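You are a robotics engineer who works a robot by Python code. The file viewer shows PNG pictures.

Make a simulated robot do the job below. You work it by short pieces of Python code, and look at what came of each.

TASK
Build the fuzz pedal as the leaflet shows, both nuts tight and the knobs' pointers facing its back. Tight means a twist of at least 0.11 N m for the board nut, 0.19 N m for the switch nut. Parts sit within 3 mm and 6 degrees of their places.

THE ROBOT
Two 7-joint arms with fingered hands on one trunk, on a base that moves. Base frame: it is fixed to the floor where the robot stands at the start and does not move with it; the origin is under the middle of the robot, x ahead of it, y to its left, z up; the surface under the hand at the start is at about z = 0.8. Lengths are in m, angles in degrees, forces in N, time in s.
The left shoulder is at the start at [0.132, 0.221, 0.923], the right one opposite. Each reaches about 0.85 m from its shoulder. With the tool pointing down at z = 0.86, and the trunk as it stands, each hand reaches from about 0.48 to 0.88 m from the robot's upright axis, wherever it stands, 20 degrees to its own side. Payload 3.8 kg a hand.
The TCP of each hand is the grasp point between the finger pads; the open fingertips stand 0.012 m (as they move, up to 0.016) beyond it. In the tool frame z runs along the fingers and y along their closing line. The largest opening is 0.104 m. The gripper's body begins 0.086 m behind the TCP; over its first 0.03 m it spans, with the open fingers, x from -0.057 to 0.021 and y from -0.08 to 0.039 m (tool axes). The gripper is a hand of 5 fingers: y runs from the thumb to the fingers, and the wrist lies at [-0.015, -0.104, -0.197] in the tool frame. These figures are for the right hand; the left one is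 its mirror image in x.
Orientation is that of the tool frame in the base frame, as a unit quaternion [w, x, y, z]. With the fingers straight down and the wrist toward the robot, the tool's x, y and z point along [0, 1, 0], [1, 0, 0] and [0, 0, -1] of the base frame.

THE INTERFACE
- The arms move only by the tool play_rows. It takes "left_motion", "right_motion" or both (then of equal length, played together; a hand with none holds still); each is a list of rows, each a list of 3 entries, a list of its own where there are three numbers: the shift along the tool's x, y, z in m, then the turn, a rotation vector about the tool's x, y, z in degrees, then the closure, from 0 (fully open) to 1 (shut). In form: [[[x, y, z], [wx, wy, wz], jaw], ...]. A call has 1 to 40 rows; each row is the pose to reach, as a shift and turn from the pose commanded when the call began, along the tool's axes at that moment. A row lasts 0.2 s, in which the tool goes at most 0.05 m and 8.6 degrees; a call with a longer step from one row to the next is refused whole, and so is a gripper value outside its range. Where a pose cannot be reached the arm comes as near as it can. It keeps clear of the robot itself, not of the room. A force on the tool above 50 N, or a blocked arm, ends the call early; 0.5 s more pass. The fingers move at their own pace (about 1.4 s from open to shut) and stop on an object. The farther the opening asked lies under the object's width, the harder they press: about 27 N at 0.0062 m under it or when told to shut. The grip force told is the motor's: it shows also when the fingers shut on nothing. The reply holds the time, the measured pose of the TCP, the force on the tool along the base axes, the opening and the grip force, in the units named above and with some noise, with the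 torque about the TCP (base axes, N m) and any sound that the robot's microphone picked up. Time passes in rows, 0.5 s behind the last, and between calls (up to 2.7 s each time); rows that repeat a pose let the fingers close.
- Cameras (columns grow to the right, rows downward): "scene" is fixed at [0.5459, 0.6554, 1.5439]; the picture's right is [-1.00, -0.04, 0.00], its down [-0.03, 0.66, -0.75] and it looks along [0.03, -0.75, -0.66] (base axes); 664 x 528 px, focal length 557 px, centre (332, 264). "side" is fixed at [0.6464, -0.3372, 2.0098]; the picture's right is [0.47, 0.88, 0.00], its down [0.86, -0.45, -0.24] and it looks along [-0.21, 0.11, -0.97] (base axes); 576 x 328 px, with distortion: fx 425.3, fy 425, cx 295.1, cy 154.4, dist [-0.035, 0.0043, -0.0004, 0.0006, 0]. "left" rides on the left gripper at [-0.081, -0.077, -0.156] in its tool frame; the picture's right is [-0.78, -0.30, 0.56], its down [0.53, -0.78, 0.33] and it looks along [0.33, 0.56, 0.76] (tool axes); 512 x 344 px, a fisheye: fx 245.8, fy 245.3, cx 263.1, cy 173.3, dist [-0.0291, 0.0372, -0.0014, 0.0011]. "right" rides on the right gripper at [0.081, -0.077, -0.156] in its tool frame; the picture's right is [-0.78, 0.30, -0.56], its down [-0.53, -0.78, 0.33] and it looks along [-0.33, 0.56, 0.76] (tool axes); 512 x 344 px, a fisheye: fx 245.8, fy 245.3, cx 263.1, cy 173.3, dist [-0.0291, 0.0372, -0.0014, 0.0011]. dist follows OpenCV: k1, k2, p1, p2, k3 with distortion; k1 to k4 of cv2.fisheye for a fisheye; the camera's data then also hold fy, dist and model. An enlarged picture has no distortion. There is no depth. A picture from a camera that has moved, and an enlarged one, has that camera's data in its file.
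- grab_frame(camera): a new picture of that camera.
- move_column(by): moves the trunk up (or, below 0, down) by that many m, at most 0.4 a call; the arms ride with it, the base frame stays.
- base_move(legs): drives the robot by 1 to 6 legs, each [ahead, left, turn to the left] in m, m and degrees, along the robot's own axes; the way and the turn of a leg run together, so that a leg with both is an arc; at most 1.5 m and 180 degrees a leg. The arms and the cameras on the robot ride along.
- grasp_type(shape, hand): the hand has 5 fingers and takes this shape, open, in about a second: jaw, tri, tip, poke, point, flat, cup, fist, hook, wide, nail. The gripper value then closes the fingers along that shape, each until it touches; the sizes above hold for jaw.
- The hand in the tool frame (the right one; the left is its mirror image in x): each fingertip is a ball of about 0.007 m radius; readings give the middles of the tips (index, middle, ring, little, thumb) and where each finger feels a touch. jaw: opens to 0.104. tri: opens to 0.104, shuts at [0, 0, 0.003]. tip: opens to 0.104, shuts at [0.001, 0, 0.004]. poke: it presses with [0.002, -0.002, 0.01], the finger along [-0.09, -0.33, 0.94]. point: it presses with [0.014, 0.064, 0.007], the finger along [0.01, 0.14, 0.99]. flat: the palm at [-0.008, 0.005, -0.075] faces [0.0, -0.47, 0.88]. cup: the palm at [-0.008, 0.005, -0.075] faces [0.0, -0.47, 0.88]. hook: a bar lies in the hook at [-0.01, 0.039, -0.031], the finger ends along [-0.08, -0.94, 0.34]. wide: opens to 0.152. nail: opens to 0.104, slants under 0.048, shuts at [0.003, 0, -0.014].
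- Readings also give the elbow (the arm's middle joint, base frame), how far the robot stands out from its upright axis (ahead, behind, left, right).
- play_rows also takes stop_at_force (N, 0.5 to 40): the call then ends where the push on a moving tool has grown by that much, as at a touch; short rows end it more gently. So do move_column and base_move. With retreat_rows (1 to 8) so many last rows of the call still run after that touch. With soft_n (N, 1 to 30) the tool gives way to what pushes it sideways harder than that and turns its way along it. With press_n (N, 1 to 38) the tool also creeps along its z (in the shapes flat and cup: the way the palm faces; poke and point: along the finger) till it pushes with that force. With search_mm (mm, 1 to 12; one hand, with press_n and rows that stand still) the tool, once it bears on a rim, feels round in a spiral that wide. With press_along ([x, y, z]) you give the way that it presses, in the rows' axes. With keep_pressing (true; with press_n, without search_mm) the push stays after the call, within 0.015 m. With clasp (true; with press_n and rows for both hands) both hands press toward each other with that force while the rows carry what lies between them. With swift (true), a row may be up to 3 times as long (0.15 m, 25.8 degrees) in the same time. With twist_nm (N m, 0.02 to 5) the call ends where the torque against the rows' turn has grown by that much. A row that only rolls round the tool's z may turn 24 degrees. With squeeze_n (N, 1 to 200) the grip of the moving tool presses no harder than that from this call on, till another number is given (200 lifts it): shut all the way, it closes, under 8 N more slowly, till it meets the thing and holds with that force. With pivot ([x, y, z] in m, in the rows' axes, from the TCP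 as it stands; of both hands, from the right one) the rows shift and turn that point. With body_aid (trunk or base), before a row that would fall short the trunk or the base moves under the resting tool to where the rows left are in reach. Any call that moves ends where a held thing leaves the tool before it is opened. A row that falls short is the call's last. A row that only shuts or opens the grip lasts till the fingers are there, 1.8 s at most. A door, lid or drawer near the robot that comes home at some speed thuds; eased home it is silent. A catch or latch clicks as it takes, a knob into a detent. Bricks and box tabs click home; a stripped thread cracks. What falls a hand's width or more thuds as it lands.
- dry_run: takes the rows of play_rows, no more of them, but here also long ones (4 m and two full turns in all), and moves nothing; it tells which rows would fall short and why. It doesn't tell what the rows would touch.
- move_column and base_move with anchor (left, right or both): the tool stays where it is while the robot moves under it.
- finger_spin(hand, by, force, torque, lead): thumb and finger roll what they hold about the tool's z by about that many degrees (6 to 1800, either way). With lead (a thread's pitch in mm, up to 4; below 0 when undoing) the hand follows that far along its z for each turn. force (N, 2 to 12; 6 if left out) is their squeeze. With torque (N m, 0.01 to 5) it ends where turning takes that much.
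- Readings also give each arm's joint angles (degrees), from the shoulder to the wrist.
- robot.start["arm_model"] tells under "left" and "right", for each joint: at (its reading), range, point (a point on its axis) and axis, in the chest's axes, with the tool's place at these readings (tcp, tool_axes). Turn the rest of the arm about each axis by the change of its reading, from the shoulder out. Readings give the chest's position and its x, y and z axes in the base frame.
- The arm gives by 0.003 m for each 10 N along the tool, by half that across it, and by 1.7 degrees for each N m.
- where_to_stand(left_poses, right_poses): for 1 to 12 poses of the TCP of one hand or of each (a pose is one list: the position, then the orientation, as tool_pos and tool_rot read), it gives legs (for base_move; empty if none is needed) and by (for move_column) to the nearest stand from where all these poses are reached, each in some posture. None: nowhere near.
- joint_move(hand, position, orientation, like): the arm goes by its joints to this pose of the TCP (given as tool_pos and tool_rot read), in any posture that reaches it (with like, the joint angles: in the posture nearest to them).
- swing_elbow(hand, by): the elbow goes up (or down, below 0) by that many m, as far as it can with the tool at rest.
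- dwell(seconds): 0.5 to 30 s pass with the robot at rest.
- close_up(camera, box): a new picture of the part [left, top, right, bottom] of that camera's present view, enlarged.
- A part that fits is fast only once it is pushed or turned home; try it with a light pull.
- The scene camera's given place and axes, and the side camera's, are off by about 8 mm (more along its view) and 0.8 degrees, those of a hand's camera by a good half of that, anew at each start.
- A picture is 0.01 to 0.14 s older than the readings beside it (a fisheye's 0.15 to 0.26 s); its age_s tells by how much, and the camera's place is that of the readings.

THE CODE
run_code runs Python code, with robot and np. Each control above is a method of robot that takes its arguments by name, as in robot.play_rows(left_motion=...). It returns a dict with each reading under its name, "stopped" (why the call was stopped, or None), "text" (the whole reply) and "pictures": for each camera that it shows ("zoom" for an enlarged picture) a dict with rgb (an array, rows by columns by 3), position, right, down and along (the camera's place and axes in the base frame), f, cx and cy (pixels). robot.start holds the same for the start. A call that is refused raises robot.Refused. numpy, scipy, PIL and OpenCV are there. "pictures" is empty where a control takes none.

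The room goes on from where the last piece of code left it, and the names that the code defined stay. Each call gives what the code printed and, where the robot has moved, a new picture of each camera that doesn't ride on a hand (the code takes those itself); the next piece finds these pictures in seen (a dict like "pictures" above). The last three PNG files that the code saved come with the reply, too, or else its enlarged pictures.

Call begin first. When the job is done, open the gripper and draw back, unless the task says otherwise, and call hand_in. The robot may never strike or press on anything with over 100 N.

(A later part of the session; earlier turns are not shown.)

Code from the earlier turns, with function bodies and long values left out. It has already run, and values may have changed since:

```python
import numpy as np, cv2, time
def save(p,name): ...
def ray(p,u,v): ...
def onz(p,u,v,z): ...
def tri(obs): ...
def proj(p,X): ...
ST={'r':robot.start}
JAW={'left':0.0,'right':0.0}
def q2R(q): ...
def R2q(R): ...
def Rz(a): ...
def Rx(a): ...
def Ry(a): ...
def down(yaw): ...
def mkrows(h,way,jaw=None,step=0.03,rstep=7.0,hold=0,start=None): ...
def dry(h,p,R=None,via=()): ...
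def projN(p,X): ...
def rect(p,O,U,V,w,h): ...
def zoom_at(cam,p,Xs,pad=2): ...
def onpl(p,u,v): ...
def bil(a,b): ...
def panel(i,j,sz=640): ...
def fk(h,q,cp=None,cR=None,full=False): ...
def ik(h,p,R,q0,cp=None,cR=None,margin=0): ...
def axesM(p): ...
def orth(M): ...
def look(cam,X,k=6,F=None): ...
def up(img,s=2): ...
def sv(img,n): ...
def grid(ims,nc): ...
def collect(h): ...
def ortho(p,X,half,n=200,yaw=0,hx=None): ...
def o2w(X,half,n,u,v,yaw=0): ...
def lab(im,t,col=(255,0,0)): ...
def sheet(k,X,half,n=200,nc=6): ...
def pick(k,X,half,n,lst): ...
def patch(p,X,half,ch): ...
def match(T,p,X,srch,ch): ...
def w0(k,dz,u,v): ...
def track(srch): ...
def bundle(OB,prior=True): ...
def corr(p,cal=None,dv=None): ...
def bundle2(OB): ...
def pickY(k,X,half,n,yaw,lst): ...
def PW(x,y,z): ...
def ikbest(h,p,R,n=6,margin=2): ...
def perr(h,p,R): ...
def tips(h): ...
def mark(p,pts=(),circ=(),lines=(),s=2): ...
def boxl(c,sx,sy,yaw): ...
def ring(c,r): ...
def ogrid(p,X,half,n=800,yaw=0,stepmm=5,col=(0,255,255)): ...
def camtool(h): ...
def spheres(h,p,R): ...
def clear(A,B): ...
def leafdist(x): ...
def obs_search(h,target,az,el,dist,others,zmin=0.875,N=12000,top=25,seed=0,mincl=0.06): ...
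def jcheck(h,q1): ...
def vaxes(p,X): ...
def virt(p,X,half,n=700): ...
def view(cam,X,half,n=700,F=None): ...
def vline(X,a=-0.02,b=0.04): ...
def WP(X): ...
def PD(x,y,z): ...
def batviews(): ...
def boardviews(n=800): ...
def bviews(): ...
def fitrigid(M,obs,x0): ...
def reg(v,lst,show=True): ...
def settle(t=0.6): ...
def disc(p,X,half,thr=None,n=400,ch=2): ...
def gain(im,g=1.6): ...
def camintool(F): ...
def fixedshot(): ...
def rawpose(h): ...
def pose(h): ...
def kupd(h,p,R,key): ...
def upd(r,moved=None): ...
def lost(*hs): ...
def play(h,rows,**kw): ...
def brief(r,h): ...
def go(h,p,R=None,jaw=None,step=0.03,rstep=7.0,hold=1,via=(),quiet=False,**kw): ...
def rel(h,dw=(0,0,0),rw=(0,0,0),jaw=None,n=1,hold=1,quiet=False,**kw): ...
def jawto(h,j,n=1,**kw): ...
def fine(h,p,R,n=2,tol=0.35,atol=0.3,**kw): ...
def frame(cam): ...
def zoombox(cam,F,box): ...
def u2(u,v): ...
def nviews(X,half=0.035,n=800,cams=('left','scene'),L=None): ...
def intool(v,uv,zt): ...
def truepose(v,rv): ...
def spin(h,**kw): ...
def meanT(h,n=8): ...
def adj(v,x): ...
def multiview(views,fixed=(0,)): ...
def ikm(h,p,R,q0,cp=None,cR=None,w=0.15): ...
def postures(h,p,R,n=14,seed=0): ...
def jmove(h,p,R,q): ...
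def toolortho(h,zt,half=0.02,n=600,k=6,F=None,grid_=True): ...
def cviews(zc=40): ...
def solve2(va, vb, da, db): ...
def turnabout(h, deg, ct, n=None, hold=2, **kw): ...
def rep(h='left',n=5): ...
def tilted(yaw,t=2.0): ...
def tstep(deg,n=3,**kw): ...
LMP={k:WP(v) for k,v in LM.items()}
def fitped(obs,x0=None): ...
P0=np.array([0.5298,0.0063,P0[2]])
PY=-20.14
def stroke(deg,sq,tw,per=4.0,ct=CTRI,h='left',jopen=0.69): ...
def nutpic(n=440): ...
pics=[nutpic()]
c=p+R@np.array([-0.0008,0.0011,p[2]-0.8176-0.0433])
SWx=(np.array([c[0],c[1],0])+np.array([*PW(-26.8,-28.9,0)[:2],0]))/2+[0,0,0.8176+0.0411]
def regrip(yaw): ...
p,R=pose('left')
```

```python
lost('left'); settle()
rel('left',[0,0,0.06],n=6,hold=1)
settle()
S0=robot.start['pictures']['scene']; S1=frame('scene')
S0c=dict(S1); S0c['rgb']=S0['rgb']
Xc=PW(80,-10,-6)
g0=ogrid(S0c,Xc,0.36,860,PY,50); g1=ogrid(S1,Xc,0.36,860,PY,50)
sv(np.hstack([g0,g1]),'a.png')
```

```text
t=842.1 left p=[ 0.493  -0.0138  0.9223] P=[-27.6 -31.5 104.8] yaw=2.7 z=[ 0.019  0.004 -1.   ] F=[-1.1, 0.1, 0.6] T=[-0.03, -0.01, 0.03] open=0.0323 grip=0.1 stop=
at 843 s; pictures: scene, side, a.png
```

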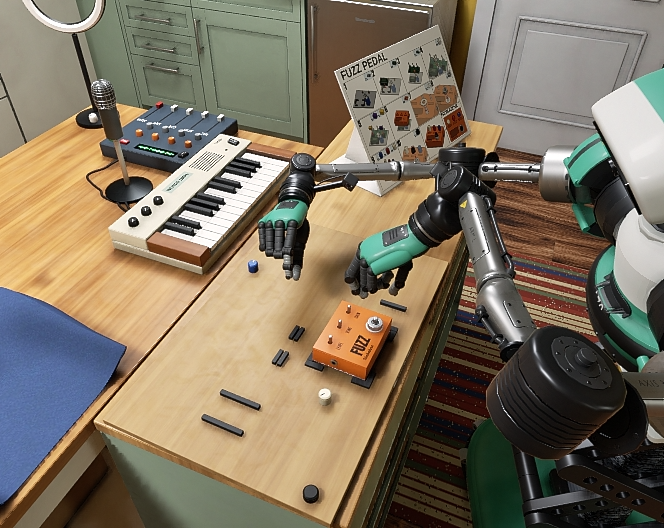

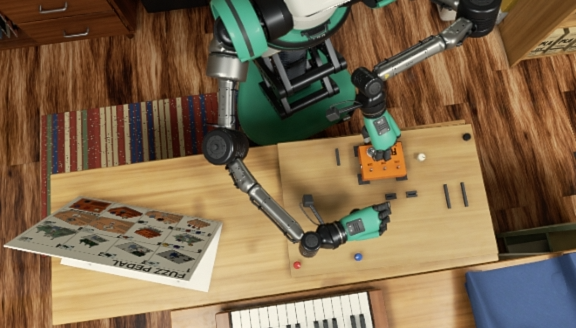

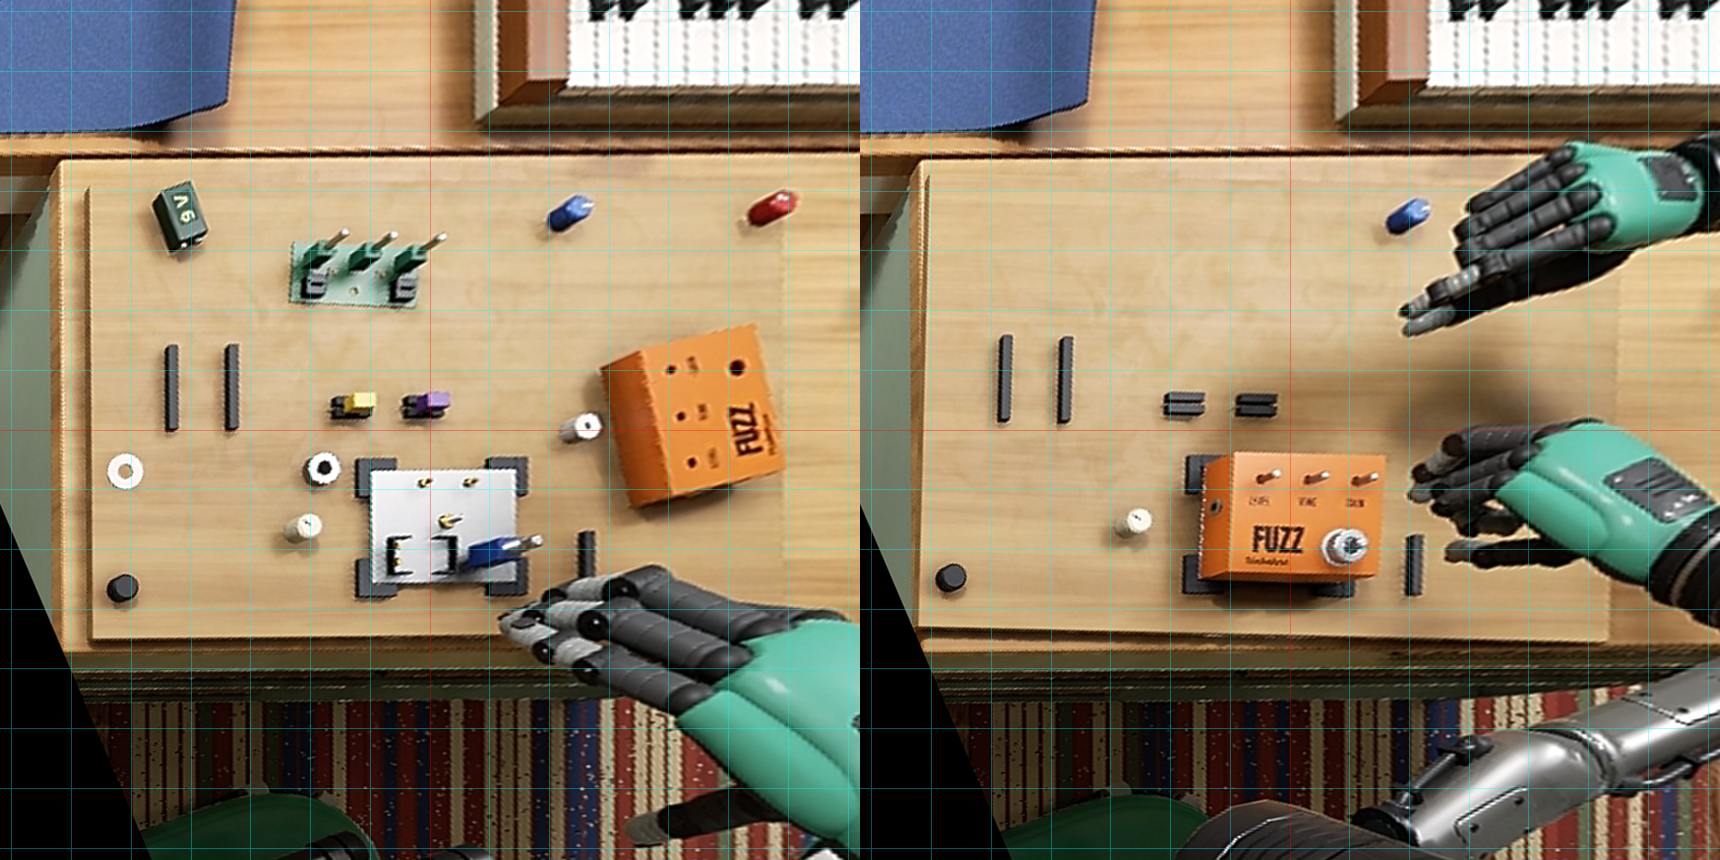

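```python
rel('left',[0,0,0.02],n=2,hold=0,quiet=True)
r=robot.grasp_type(shape='tip',hand='left'); upd(r); JAW['left']=0.0
R=down(-20); E=PW(75,297,0); E[2]=0.8122; print(E)
pe=PW(75,316,0); pe[2]=0.87
print(dry('left',pe+[0,0,0.06],R))
go('left',pe+[0,0,0.06],R,jaw=0.93,step=0.025,hold=0)
go('left',pe,R,step=0.015,hold=2)
settle(); print(ST['r']['left_joint angles'],ST['r']['left_elbow'])
a,c=nviews(E,0.06,800,cams=('left','scene'),L=[[PW(20,297,-5.4),PW(130,297,-5.4)]])
```

```text
[0.7025 0.2593 0.8122]
every row is in reach
left fingertips at the last pose, as now bent (base frame): [[0.764, 0.258, 0.927], [0.708, 0.288, 0.975], [0.712, 0.304, 0.984], [0.714, 0.316, 0.991], [0.654, 0.298, 0.927]]
t=848.2 left p=[0.7099 0.2759 0.9289] P=[ 76.2 315.1 111.3] yaw=-20.2 z=[ 0.001 -0.004 -1.   ] F=[0.4, 0.0, 0.2] T=[0.01, -0.02, -0.01] open=0.0058 grip=0.0 stop=
t=849.6 left p=[0.7095 0.2778 0.8694] P=[ 75.2 316.8  51.8] yaw=-20.1 z=[-0.    -0.001 -1.   ] F=[0.12, 0.29, -0.18] T=[0.01, 0.0, 0.04] open=0.0058 grip=0.1 stop=
[111.3, 48.1, -89.7, 70.7, 89.0, -57.9, 3.4] [0.3123, 0.4174, 1.0379]
at 850 s; pictures: scene, side, a.png
```

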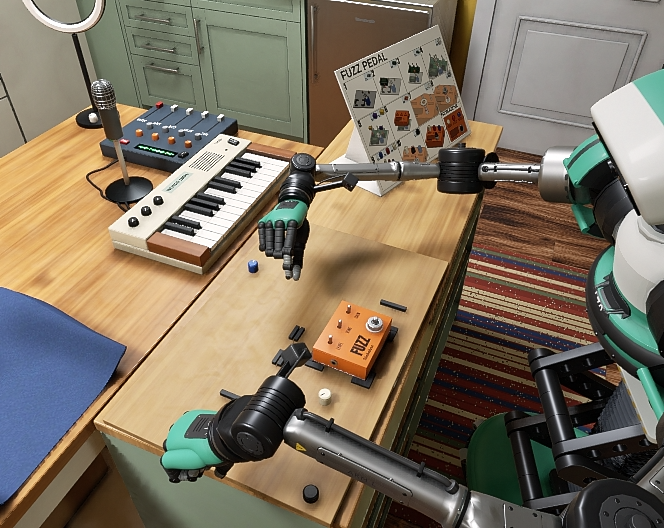

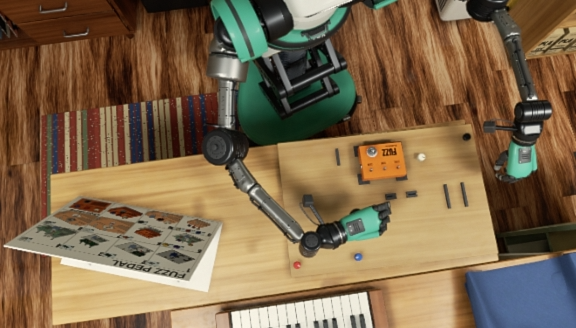

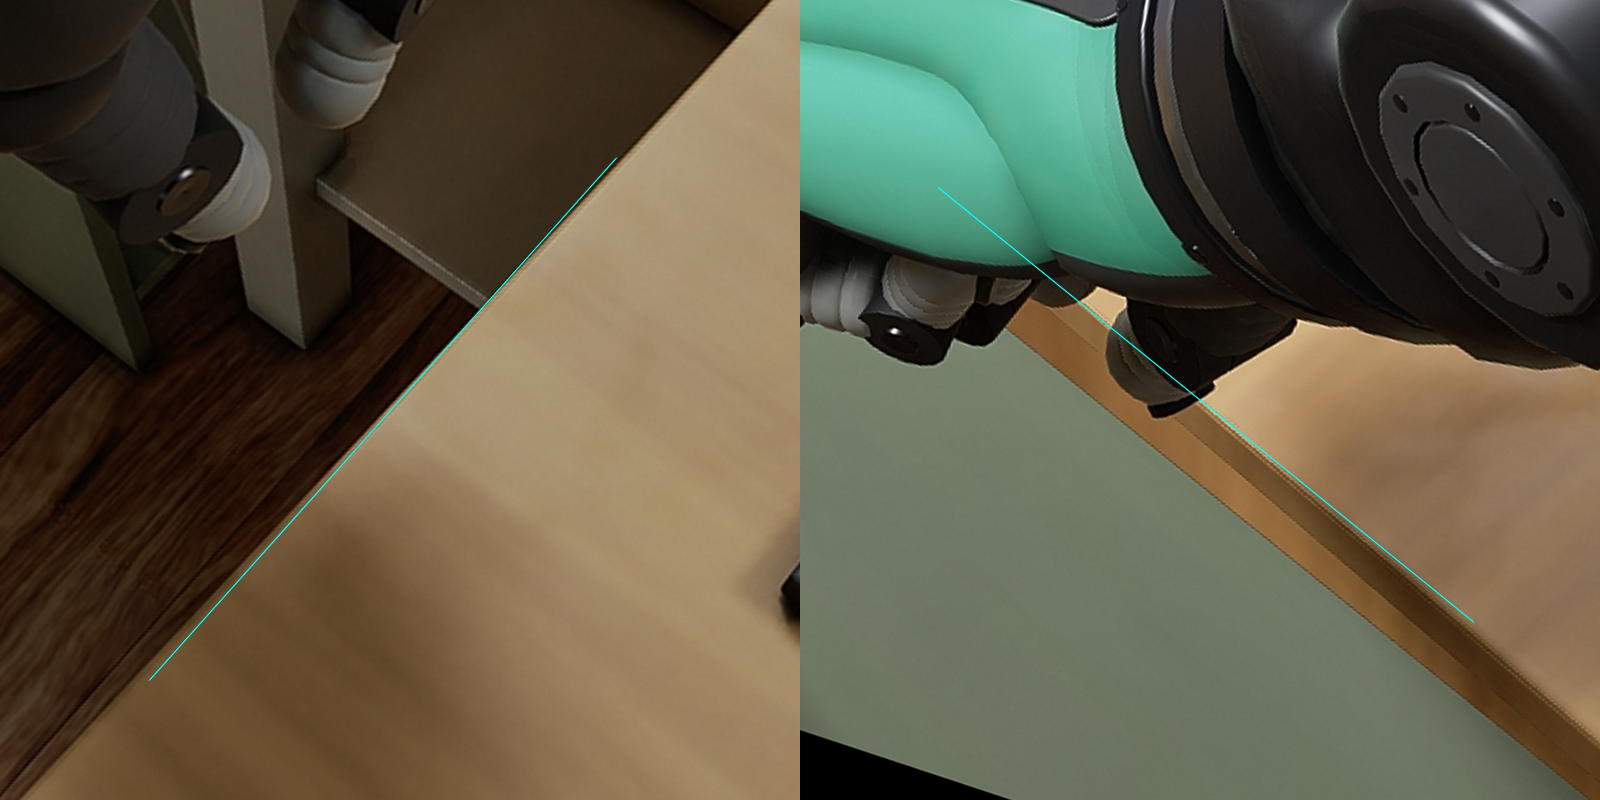

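```python
pe=PW(75,314,0); pe[2]=0.8137
go('left',pe,R,step=0.01,hold=1,stop_at_force=3)
r=rel('left',PD(0,-22,0),n=11,hold=1,stop_at_force=14); print(r.get('left_touch'))
r=rel('left',PD(0,2,0),n=1,hold=1); print(r.get('left_touch'))
settle()
b=view('right',PW(0,0,32),0.09,800); a=view('left',PW(75,285,-5),0.06,800)
sv(np.hstack([a['rgb'],b['rgb']]),'a.png')
```

```text
t=852.9 left p=[0.7084 0.2758 0.8136] P=[ 74.9 314.5  -4. ] yaw=-20.0 z=[ 0.001  0.001 -1.   ] F=[0.2, -0.8, 0.2] T=[0.02, 0.02, -0.02] open=0.0058 grip=0.1 stop=
t=855.8 left p=[0.701  0.2602 0.8137] P=[ 73.3 297.3  -3.9] yaw=-19.8 z=[ 0.001  0.008 -1.   ] F=[2.4, 7.0, 0.0] T=[0.04, 0.02, 0.04] open=0.0095 grip=2.9 stop=
[[-0.0067, 0.0116, 0.003], None, None, None, [-0.0052, -0.0118, 0.0015]]
t=856.7 left p=[0.7012 0.2616 0.8142] P=[ 73.1 298.7  -3.4] yaw=-19.8 z=[ 0.001  0.007 -1.   ] F=[4.0, 4.9, -0.8] T=[0.04, -0.01, 0.03] open=0.0051 grip=1.7 stop=
[[-0.0053, 0.0088, 0.0027], None, None, None, [-0.005, -0.0058, 0.0018]]
at 857 s; pictures: scene, side, a.png
```

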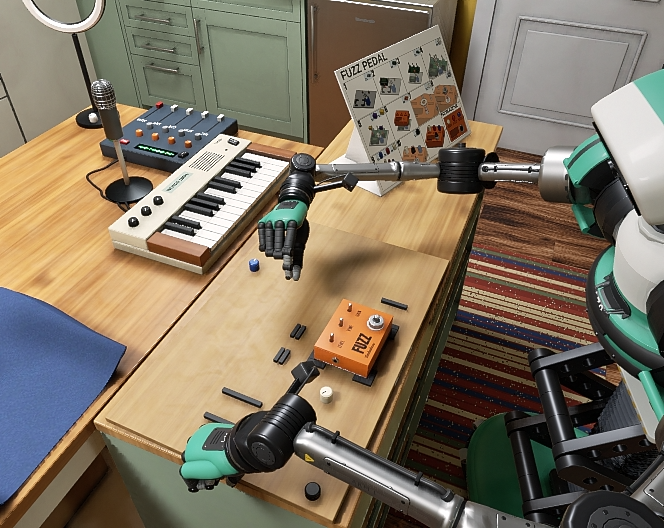

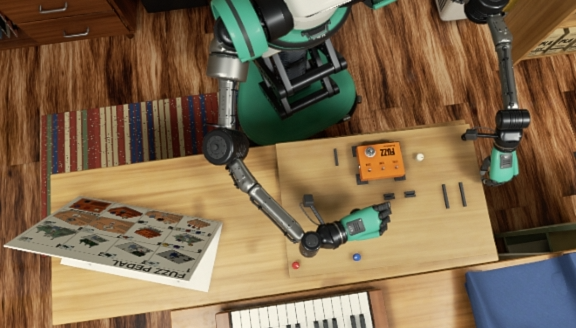

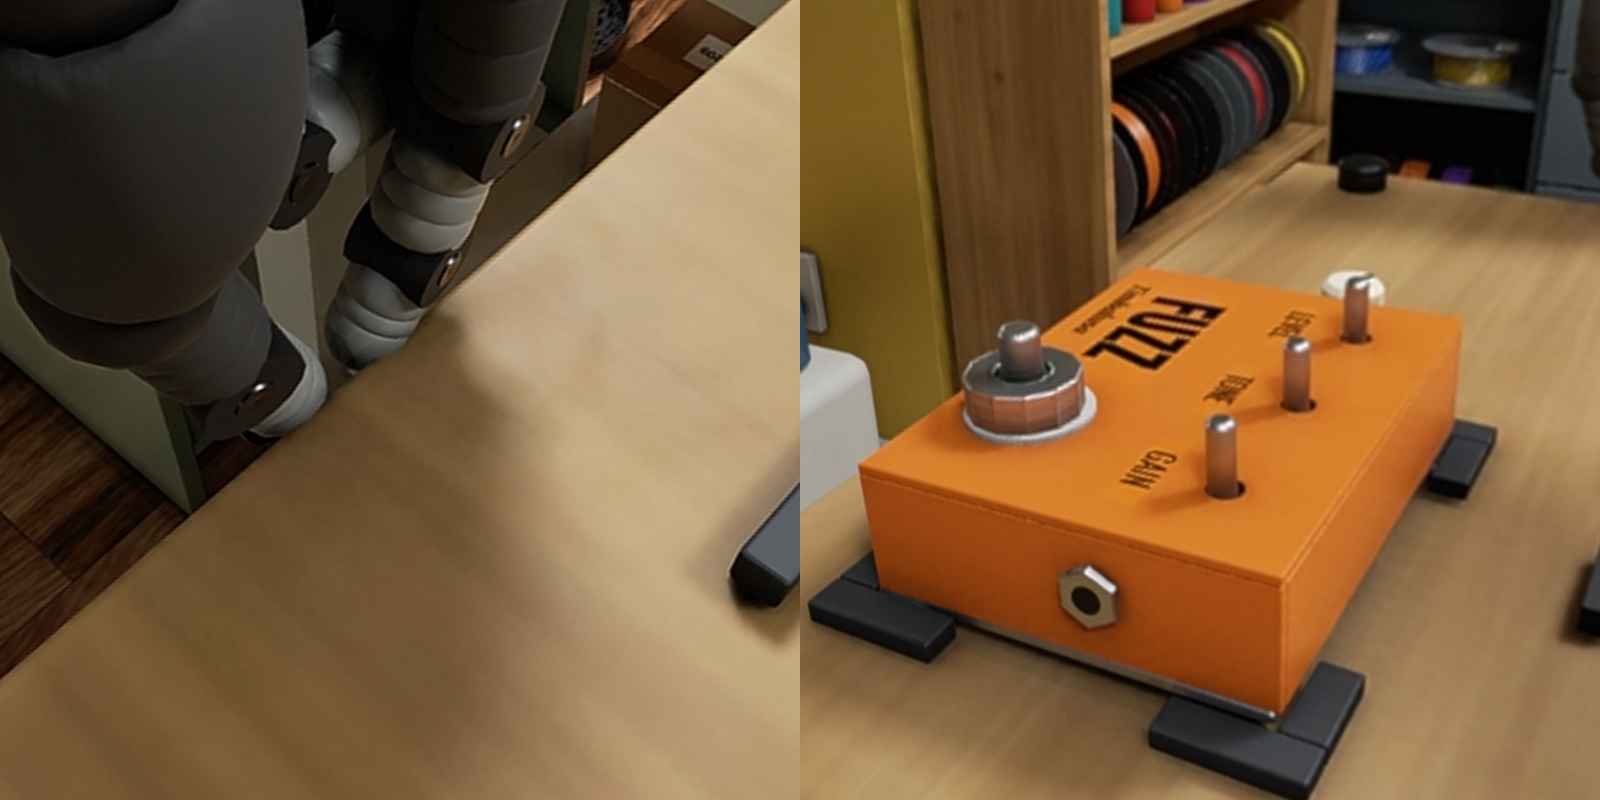

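```python
r=rel('left',PD(0,-18.5,0),n=10,hold=2,stop_at_force=12); print(r.get('left_touch'))
r=rel('left',PD(0,14,1),n=3,hold=1)
r=rel('left',[0,0,0.10],n=5,hold=1)
go('left',PW(0,330,150),down(-10),hold=1)
settle()
S1=frame('scene'); g1=ogrid(S1,Xc,0.36,860,PY,50)
sv(np.hstack([g0,g1]),'a.png')
```

```text
t=860.2 left p=[0.695  0.2447 0.8138] P=[ 73.1 280.7  -3.8] yaw=-19.8 z=[ 0.001  0.008 -1.   ] F=[2.66, 7.97, 0.78] T=[0.01, 0.01, 0.02] open=0.0065 grip=3.7 stop=
[[-0.0057, 0.0095, 0.0019], None, None, None, [-0.0051, -0.0103, 0.0021]]
t=861.5 left p=[0.6984 0.2527 0.8146] P=[ 73.4 289.4  -2.9] yaw=-19.9 z=[ 0.003  0.007 -1.   ] F=[-0.2, 0.4, -0.5] T=[0.0, 0.0, 0.02] open=0.0073 grip=0.0 stop=stopped in row 4 (left hand): the held thing left the tool; the comman
t=863.1 left p=[0.6988 0.2526 0.9153] P=[ 73.8 289.4  97.8] yaw=-19.9 z=[ 0.003  0.007 -1.   ] F=[-0.7, 0.7, 1.0] T=[0.0, -0.01, 0.0] open=0.007 grip=0.1 stop=
t=864.6 left p=[0.643  0.3162 0.9675] P=[ -0.4 329.9 150. ] yaw=-10.1 z=[-0.    -0.002 -1.   ] F=[0.5, 0.1, 0.0] T=[-0.06, 0.03, 0.02] open=0.007 grip=0.0 stop=
at 865 s; pictures: scene, side, a.png
```

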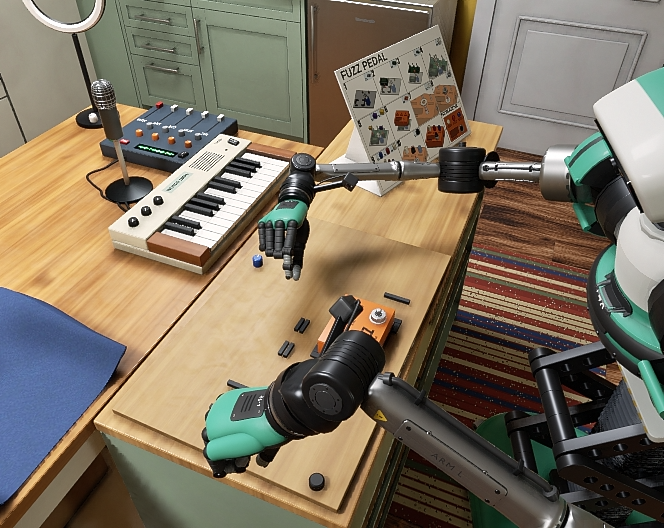

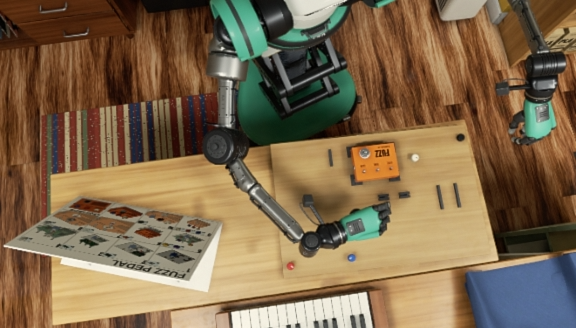

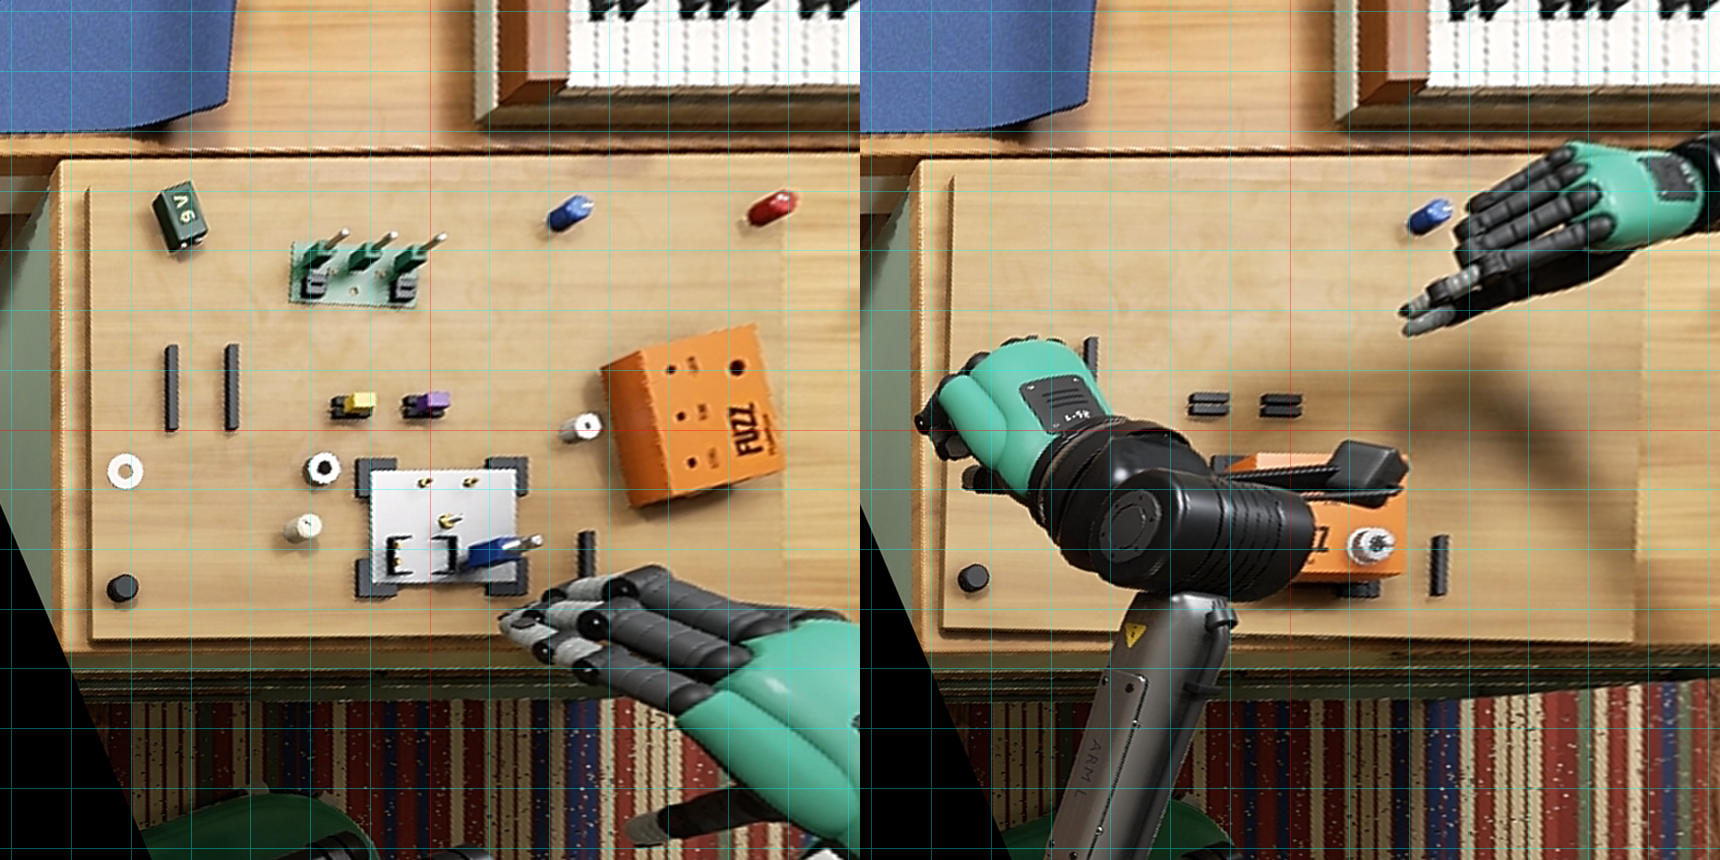

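```python
P0=np.array([0.5225,-0.007,P0[2]]); PY=-21.0
LM={k:PW(*v) for k,v in LMP.items()}
HB=PW(130,-165,0); HB[2]=0.8122; RH=down(75); print(HB)
print(dry('right',HB+[0,0,0.09],RH)); print(dry('right',HB+[0,0,0.008],RH))
for yw in (35,15,-15):
    print(yw,clear(spheres('right',HB+[0,0,0.01],RH),spheres('left',PW(-26,-28,45),down(yw))))
```

```text
[ 0.5847 -0.2076  0.8122]
every row is in reach
right fingertips at the last pose, as now bent (base frame): [[0.589, -0.191, 0.898], [0.592, -0.214, 0.949], [0.606, -0.222, 0.957], [0.617, -0.225, 0.964], [0.579, -0.227, 0.899]]
every row is in reach
right fingertips at the last pose, as now bent (base frame): [[0.589, -0.19, 0.816], [0.592, -0.213, 0.867], [0.606, -0.221, 0.875], [0.617, -0.225, 0.882], [0.579, -0.226, 0.817]]
35 0.05382428556868591
15 0.07377701688367608
-15 0.125963744312331
at 865 s; pictures: scene, side
```

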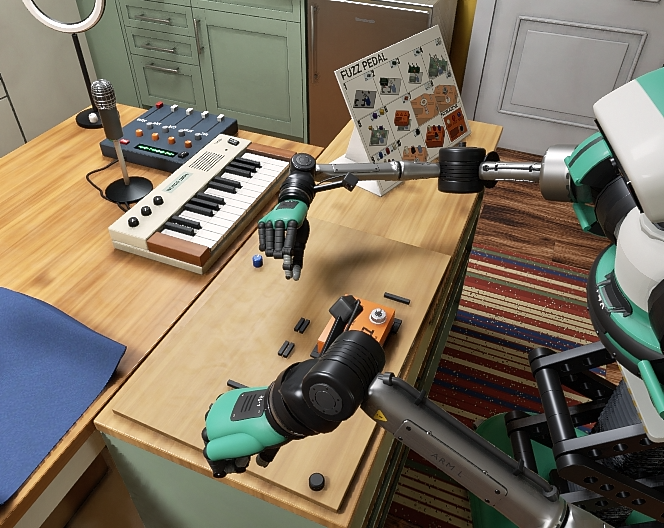

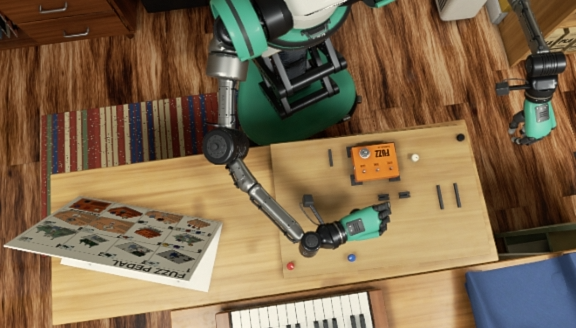

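```python
r=robot.grasp_type(shape='tri',hand='left'); upd(r); JAW['left']=0.0
go('left',PW(-26,-28,120),down(15),jaw=0.66,step=0.025,hold=2)
settle(); print(ST['r']['left_joint angles'],ST['r']['left_elbow'])
a,b,c=nviews(PW(0,0,32),0.09,580,cams=('left','right','scene'))
```

```text
t=870.0 left p=[ 0.4871 -0.0228  0.9352] P=[-27.4 -27.4 117.7] yaw=14.9 z=[ 0.001  0.004 -1.   ] F=[0.04, -0.04, -0.12] T=[0.02, -0.04, -0.01] open=0.034 grip=0.0 stop=
[126.0, 17.6, -90.1, 107.6, 73.2, -99.8, 101.9] [0.3659, 0.2732, 1.1182]
at 871 s; pictures: scene, side, a.png
```

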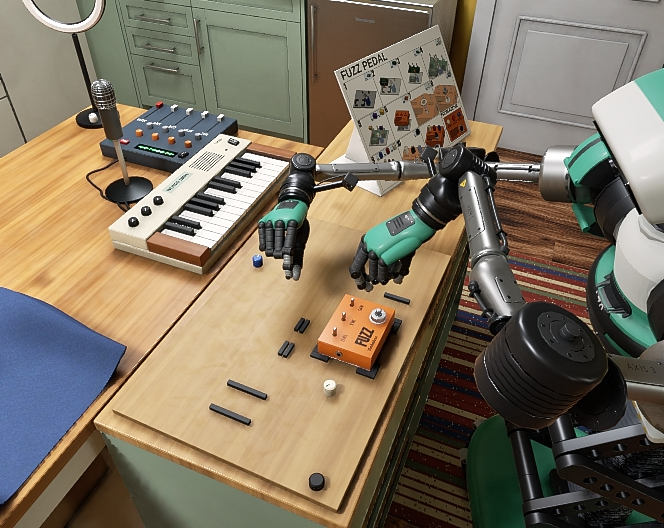

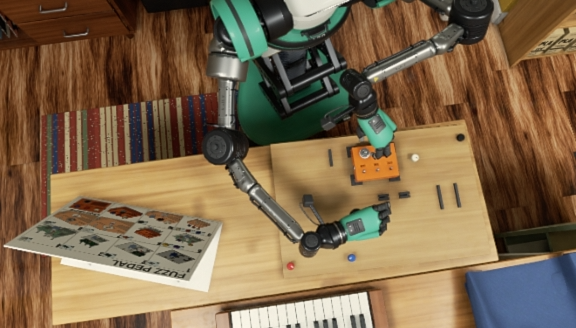

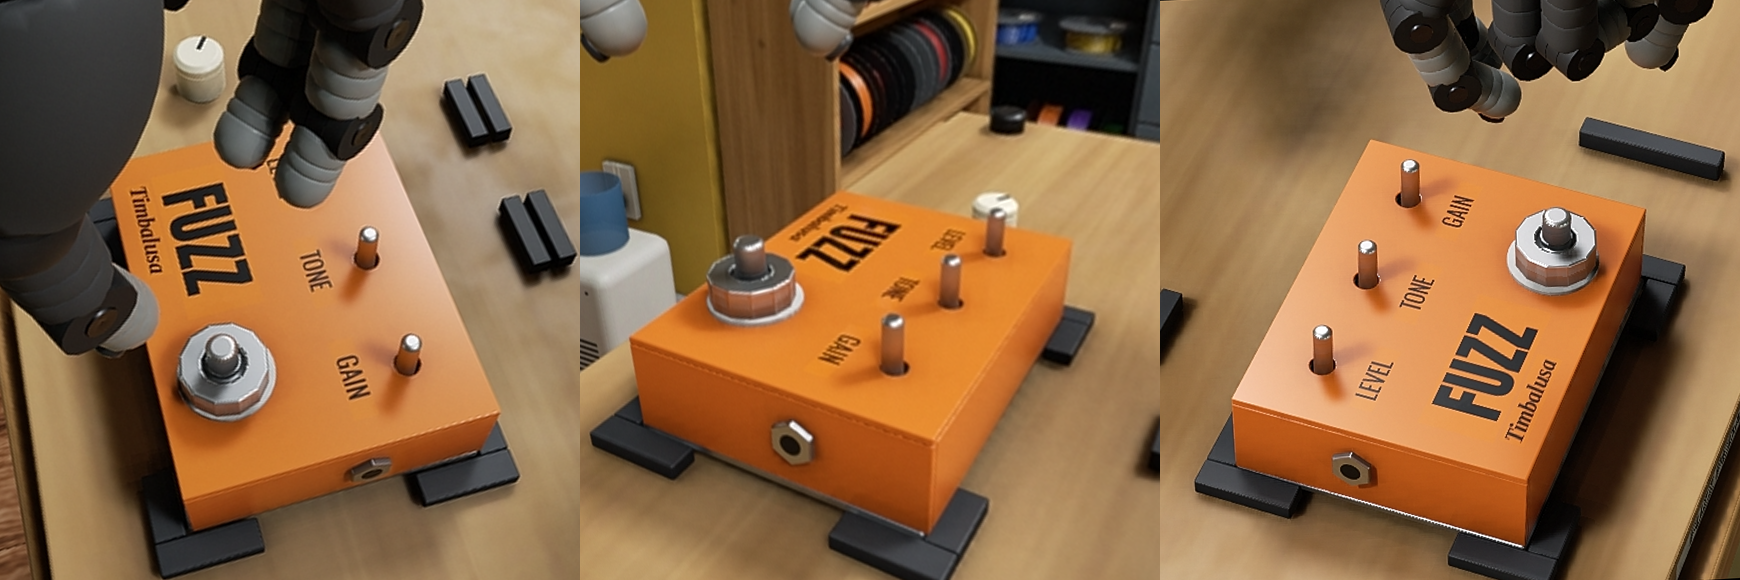

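```python
ob_a=dict(sw=(220,346),s2=(369,233),s3=(412,341),tBR=(500,412),tFR=(185,499))
ob_b=dict(sw=(168,242),s1=(416,213),s2=(371,259),s3=(312,319),tFR=(49,341),tBR=(355,442),tBL=(492,238),tFL=(259,192))
ob_c=dict(sw=(396,215),s1=(163,332),s2=(207,247),s3=(250,166),tBL=(72,401),tFL=(367,480),tFR=(486,208),tBR=(210,140))
for o in [[(a,ob_a)],[(b,ob_b)],[(c,ob_c)],[(a,ob_a),(b,ob_b),(c,ob_c)]]: x=fitped(o)
for k in ob_b:
    obs=[(v,*d[k]) for v,d in [(a,ob_a),(b,ob_b),(c,ob_c)] if k in d]
    q,e=tri(obs); print(k,q,(q[2]-P0[2])*1000-LMP[k][2],e)
```

```text
[  0.5244  -0.003  -21.0426] rms mm 0.49
[  0.5238  -0.0033 -20.8285] rms mm 0.6
[  0.5243  -0.0013 -21.1171] rms mm 0.47
[  0.5241  -0.0024 -20.942 ] rms mm 0.72
sw [ 0.4891 -0.0191  0.8698] -0.6997190886004532 [0.0003, 0.0005, 0.0003]
s1 [0.5609 0.0233 0.864 ] -1.1798748641118593 [0.0003, 0.0003]
s2 [ 0.5478 -0.0122  0.8644] -0.818133527895057 [0.0007, 0.0007, 0.0004]
s3 [ 0.534  -0.0477  0.8645] -0.7311246625743024 [0.0008, 0.0007, 0.0006]
tFR [ 0.4592 -0.0424  0.8486] -0.7364733710890619 [0.0006, 0.0004, 0.0002]
tBR [ 0.5466 -0.0756  0.8489] -0.5943220646038583 [0.0004, 0.0003, 0.0003]
tBL [0.5885 0.0376 0.8496] -0.2067626984376716 [0.0003, 0.0003]
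tFL [0.5012 0.0696 0.8488] -0.9364519231080983 [0.0004, 0.0004]
at 871 s; pictures: none, as the robot has not moved
```

```python
P0=np.array([0.5241,-0.003,P0[2]]); PY=-20.95
LM={k:PW(*v) for k,v in LMP.items()}
go('right',HB+[0,0,0.10],RH,via=[(pose('right')[0]+[0.0,-0.04,0.02],None)],step=0.025,hold=1)
r=robot.grasp_type(shape='jaw',hand='right'); upd(r); JAW['right']=0.0
go('right',HB+[0,0,0.03],RH,jaw=0.95,step=0.012,hold=3)
r=rel('right',[0,0,-0.022],n=8,hold=1,stop_at_force=3); print(r.get('right_touch'))
r=rel('right',[0,0,0],n=1,hold=6,press_n=16,keep_pressing=True); print(r.get('right_touch'),r['right_elbow'],r['stopped'])
settle()
a,b=nviews(PW(-26,-28,42),0.04,800,cams=('left','right'))
```

```text
t=873.3 right p=[ 0.5847 -0.2078  0.913 ] P=[ 129.8 -169.6   95.5] yaw=74.9 z=[ 0.001  0.002 -1.   ] F=[-0.1, 0.0, 0.2] T=[-0.02, 0.01, 0.01] open=0.0208 grip=0.0 stop=
t=876.5 right p=[ 0.5847 -0.2078  0.8422] P=[ 129.8 -169.5   24.6] yaw=74.9 z=[ 0.001  0.002 -1.   ] F=[-0.18, -0.12, 0.28] T=[0.01, -0.02, 0.0] open=0.0042 grip=0.0 stop=
t=878.7 right p=[ 0.5824 -0.2081  0.8256] P=[ 127.8 -170.7    8. ] yaw=74.8 z=[ 0.002  0.004 -1.   ] F=[-0.4, 0.1, 1.0] T=[0.03, 0.01, 0.02] open=0.0038 grip=0.0 stop=stopped in row 8 (right hand): the force on the tool changed by as muc
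[None, None, None, None, [0.003, -0.0139, 0.013]]
  extra: {'right_still pressing with': 16}
t=880.6 right p=[ 0.583  -0.2073  0.825 ] P=[ 128.  -169.7    7.5] yaw=74.8 z=[ 0.006 -0.001 -1.   ] F=[-1.03, -1.68, 13.55] T=[-0.1, 0.06, 0.0] open=0.0047 grip=0.1 stop=
[[0.01, 0.009, 0.0118], [-0.0075, 0.0072, 0.0121], None, None, [0.003, -0.0099, 0.0106]] [0.2721, -0.4485, 0.9825] None
  extra: {'right_still pressing with': 16}
at 881 s; pictures: scene, side, a.png
```

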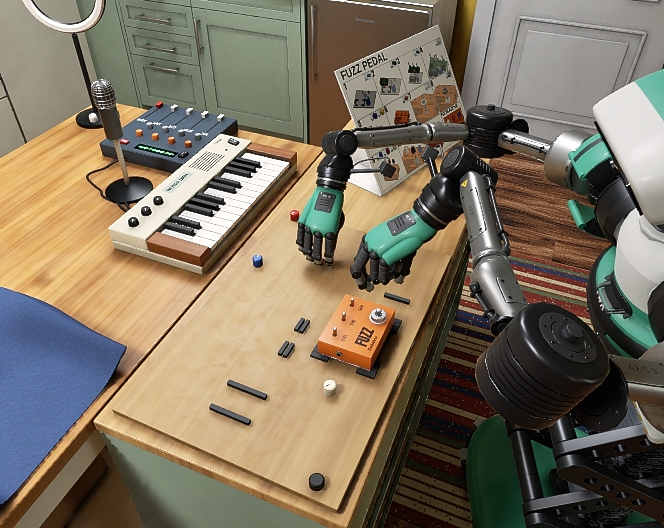

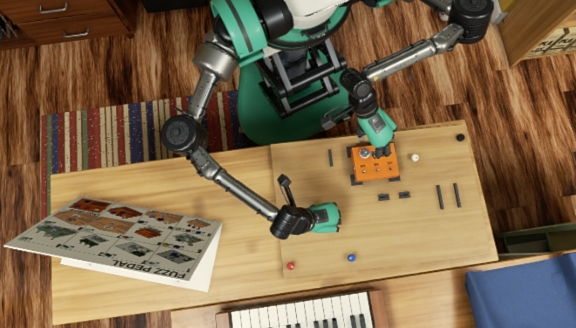

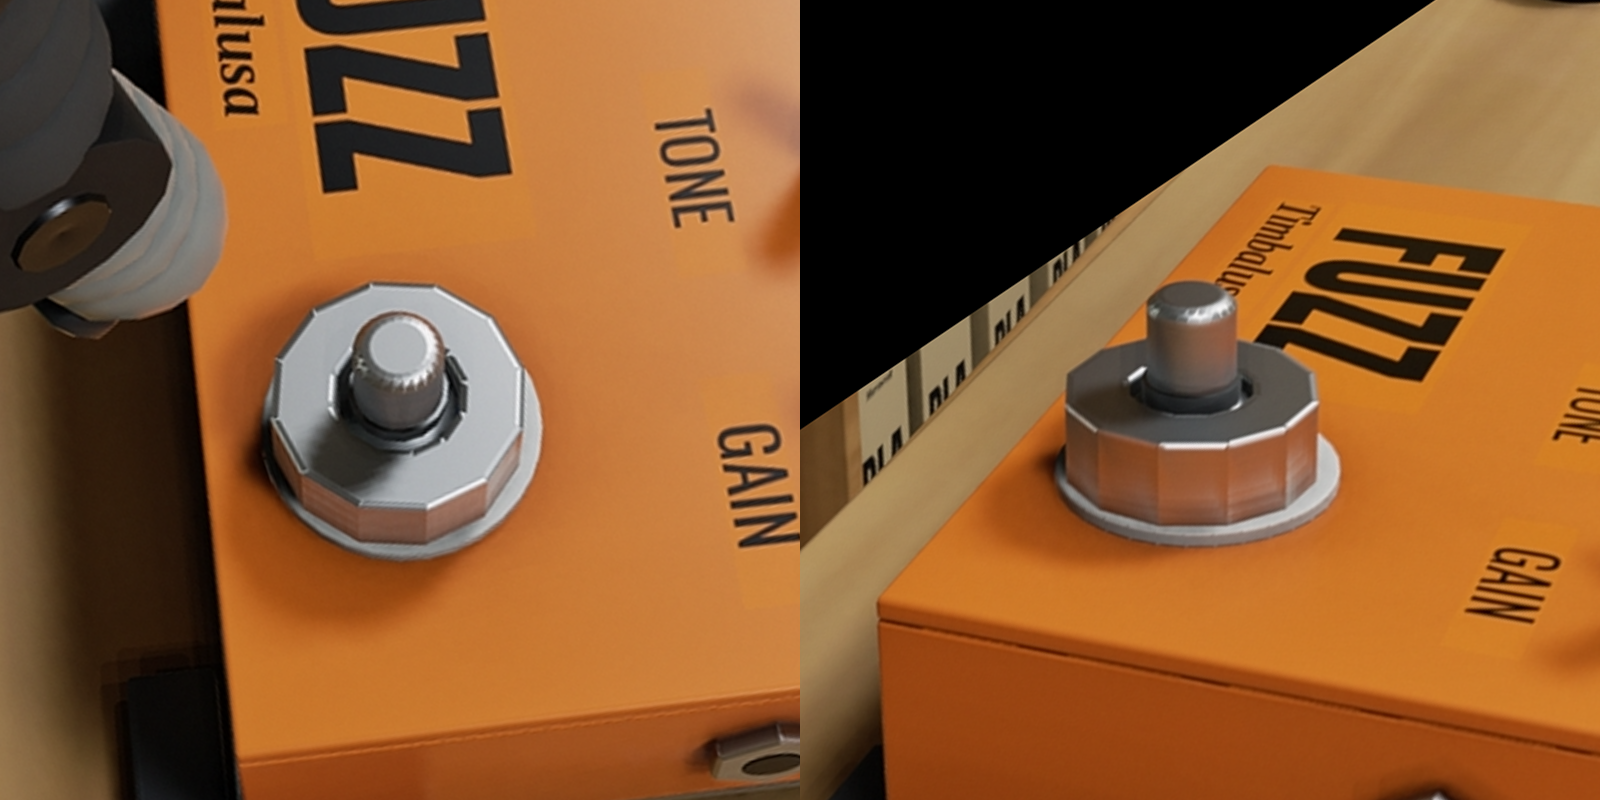

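```python
SWx=PW(-26.1,-28.1,41.2)
Rt=tilted(28,-0.8); pg=SWx-Rt@np.array([0.0003,0.0002,0.0036])
go('left',pg+[0,0,0.03],Rt,step=0.012,rstep=5,hold=1)
go('left',pg+[0,0,0.002],Rt,step=0.005,hold=3)
settle(); rep(n=1)
p,R=pose('left')
sv(toolortho('left',p[2]-0.8176-0.0433,0.025,700),'b.png')
pics=[nutpic(700)]
sv(pics[0],'a.png')
print(ST['r']['left_joint angles'],ST['r']['left_elbow'],ST['r']['right_mean force'])
```

```text
extra: {'right_still pressing with': 16}
t=883.4 left p=[ 0.4892 -0.0207  0.8926] P=[-26.3 -29.   75. ] yaw=28.1 z=[ 0.014  0.008 -1.   ] F=[0.7, 0.1, -0.6] T=[0.0, 0.02, -0.05] open=0.034 grip=0.1 stop=
  extra: {'right_still pressing with': 16}
t=886.2 left p=[ 0.4894 -0.0207  0.8646] P=[-26.1 -28.9  47. ] yaw=28.1 z=[ 0.013  0.007 -1.   ] F=[-0.05, 0.07, 0.08] T=[0.01, 0.06, -0.01] open=0.034 grip=0.0 stop=
  extra: {'right_still pressing with': 16}
  extra: {'right_still pressing with': 16}
 yaw 28.1 z 46.8 T [ 0.01 -0.02  0.01] F [-0.33  0.09 -0.06] open 0.034 tips [-9.1 24.9  4.6] [  0.  -25.9   2.5] touch None None
[123.5, 12.5, -99.9, 105.7, 71.7, -99.5, 118.9] [0.3746, 0.2505, 1.1061] [-1.65, -0.97, 13.89]
at 887 s; pictures: scene, side, b.png, a.png
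```

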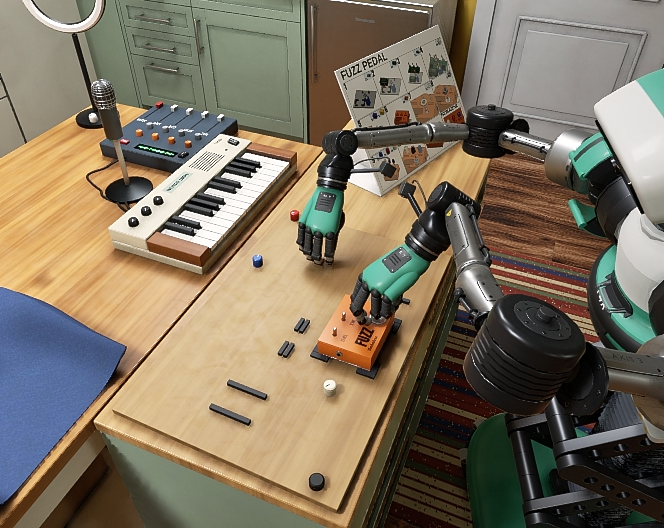

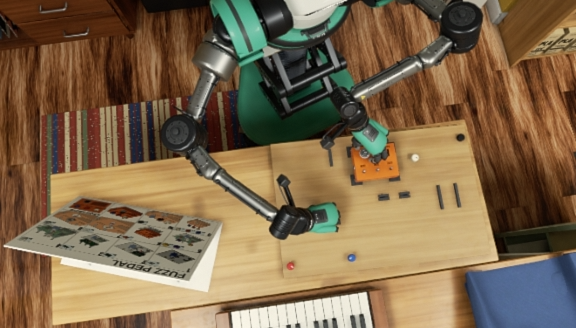

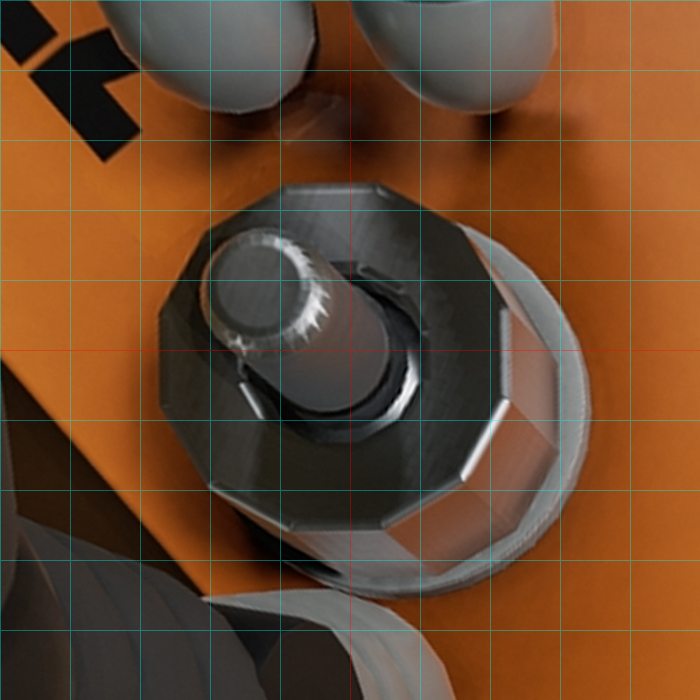

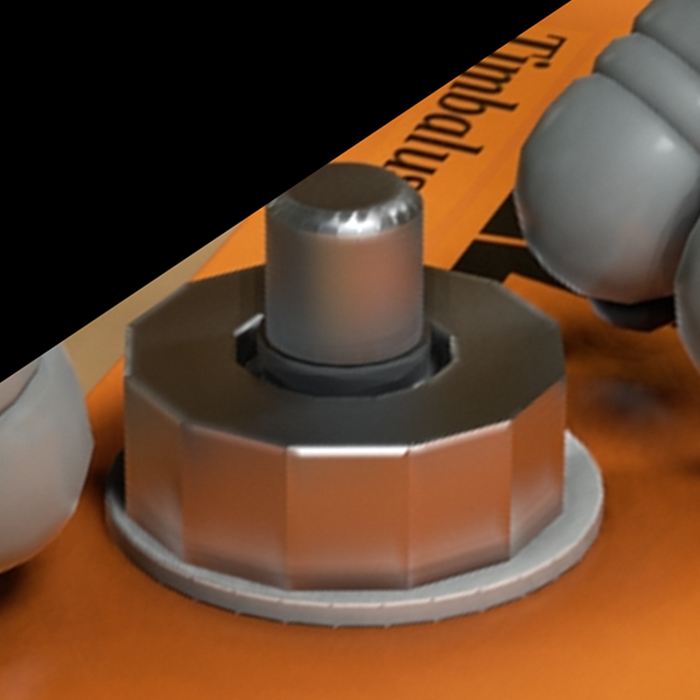

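```python
def stroke2(deg,sq,tw,per=6.0,side=0.002,ct=np.array([-0.0003,0,0.0036]),h='left',jopen=0.68,extra=0):
    p,R=pose(h); c=p+R@ct; n=int(np.ceil(abs(deg)/per))
    rows=[[[0,0,0],[0,0,0],1.0]]
    for i in range(1,n+1):
        th=deg*i/n; M=Rz(th); pn=c+M@(p-c)+M@R@np.array([side*min(1,abs(th)/16),0,0])
        rows.append([(R.T@(pn-p)).tolist(),(R.T@np.array([0,0,th])).tolist(),1.0])
    JAW[h]=1.0
    rs=[play(h,rows,squeeze_n=sq,twist_nm=tw)]
    for i in range(extra):
        r=rs[-1]
        if r['stopped'] or np.hypot(*r[h+'_ft_force'][:2])>5: break
        rs.append(upd(robot.dwell(seconds=0.5)))
    r2=jawto(h,jopen)
    for r in rs:
        print('t',r['t'],'T',r[h+'_ft_torque'],'F',r[h+'_ft_force'],'grip',r[h+'_gripper_force'],r['stopped'],r.get('heard'))
        print('   tips',(np.array(r[h+'_fingertips'])[[0,1,4]]*1000).round(1).tolist(),'touch',r.get(h+'_touch'))
    print(r2.get('heard'))
    return rs
p,R=pose('left')
rel('left',R@np.array([0.0014,-0.0006,0])+[0,0,0.8176+0.0447-p[2]],n=2,hold=2)
rep(n=1)
rs=stroke2(-26,25,0.27,extra=1)
settle(); rep(n=1)
pics.append(nutpic(700))
p,R=pose('left')
sv(np.hstack(pics[-2:]),'a.png'); sv(toolortho('left',p[2]-0.8176-0.0433,0.025,700),'b.png')
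```

```text
extra: {'right_still pressing with': 16}
t=888.6 left p=[ 0.4883 -0.0188  0.8621] P=[-27.8 -27.5  44.6] yaw=28.1 z=[ 0.013  0.008 -1.   ] F=[0.28, -0.1, -0.09] T=[0.0, 0.0, -0.03] open=0.034 grip=0.1 stop=
  extra: {'right_still pressing with': 16}
 yaw 28.1 z 44.6 T [ 0.02  0.01 -0.03] F [ 0.26 -0.1   0.04] open 0.034 tips [-9.1 24.9  4.6] [  0.  -25.9   2.5] touch None None
  extra: {'right_still pressing with': 16}
  extra: {'right_still pressing with': 16}
  extra: {'right_still pressing with': 16}
t 891.4 T [0.01, 0.01, 0.21] F [-2.5, 3.6, 0.5] grip 24.8 None None
   tips [[-9.9, 15.4, 3.8], [9.4, 9.9, 1.5], [-0.8, -17.2, 3.3]] touch [[-0.0101, 0.0121, 0.0045], [0.0054, 0.0073, 0.0062], None, None, [-0.0021, -0.0117, 0.0029]]
t 891.9 T [0.01, -0.06, 0.17] F [-3.1, 3.1, 0.6] grip 24.6 None None
   tips [[-8.7, 16.5, 4.1], [10.1, 8.9, 2.1], [-0.8, -17.2, 3.3]] touch [[-0.0079, 0.0131, 0.0038], [0.0051, 0.006, 0.0058], None, None, [-0.001, -0.0116, 0.0029]]
None
  extra: {'right_still pressing with': 16}
  extra: {'right_still pressing with': 16}
 yaw 2.2 z 44.5 T [-0.02 -0.02 -0.01] F [ 0.09 -0.02 -0.1 ] open 0.0333 tips [-8.5 23.6  4.3] [  0.4 -25.3   2. ] touch None None
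at 895 s; pictures: scene, side, a.png, b.png
```

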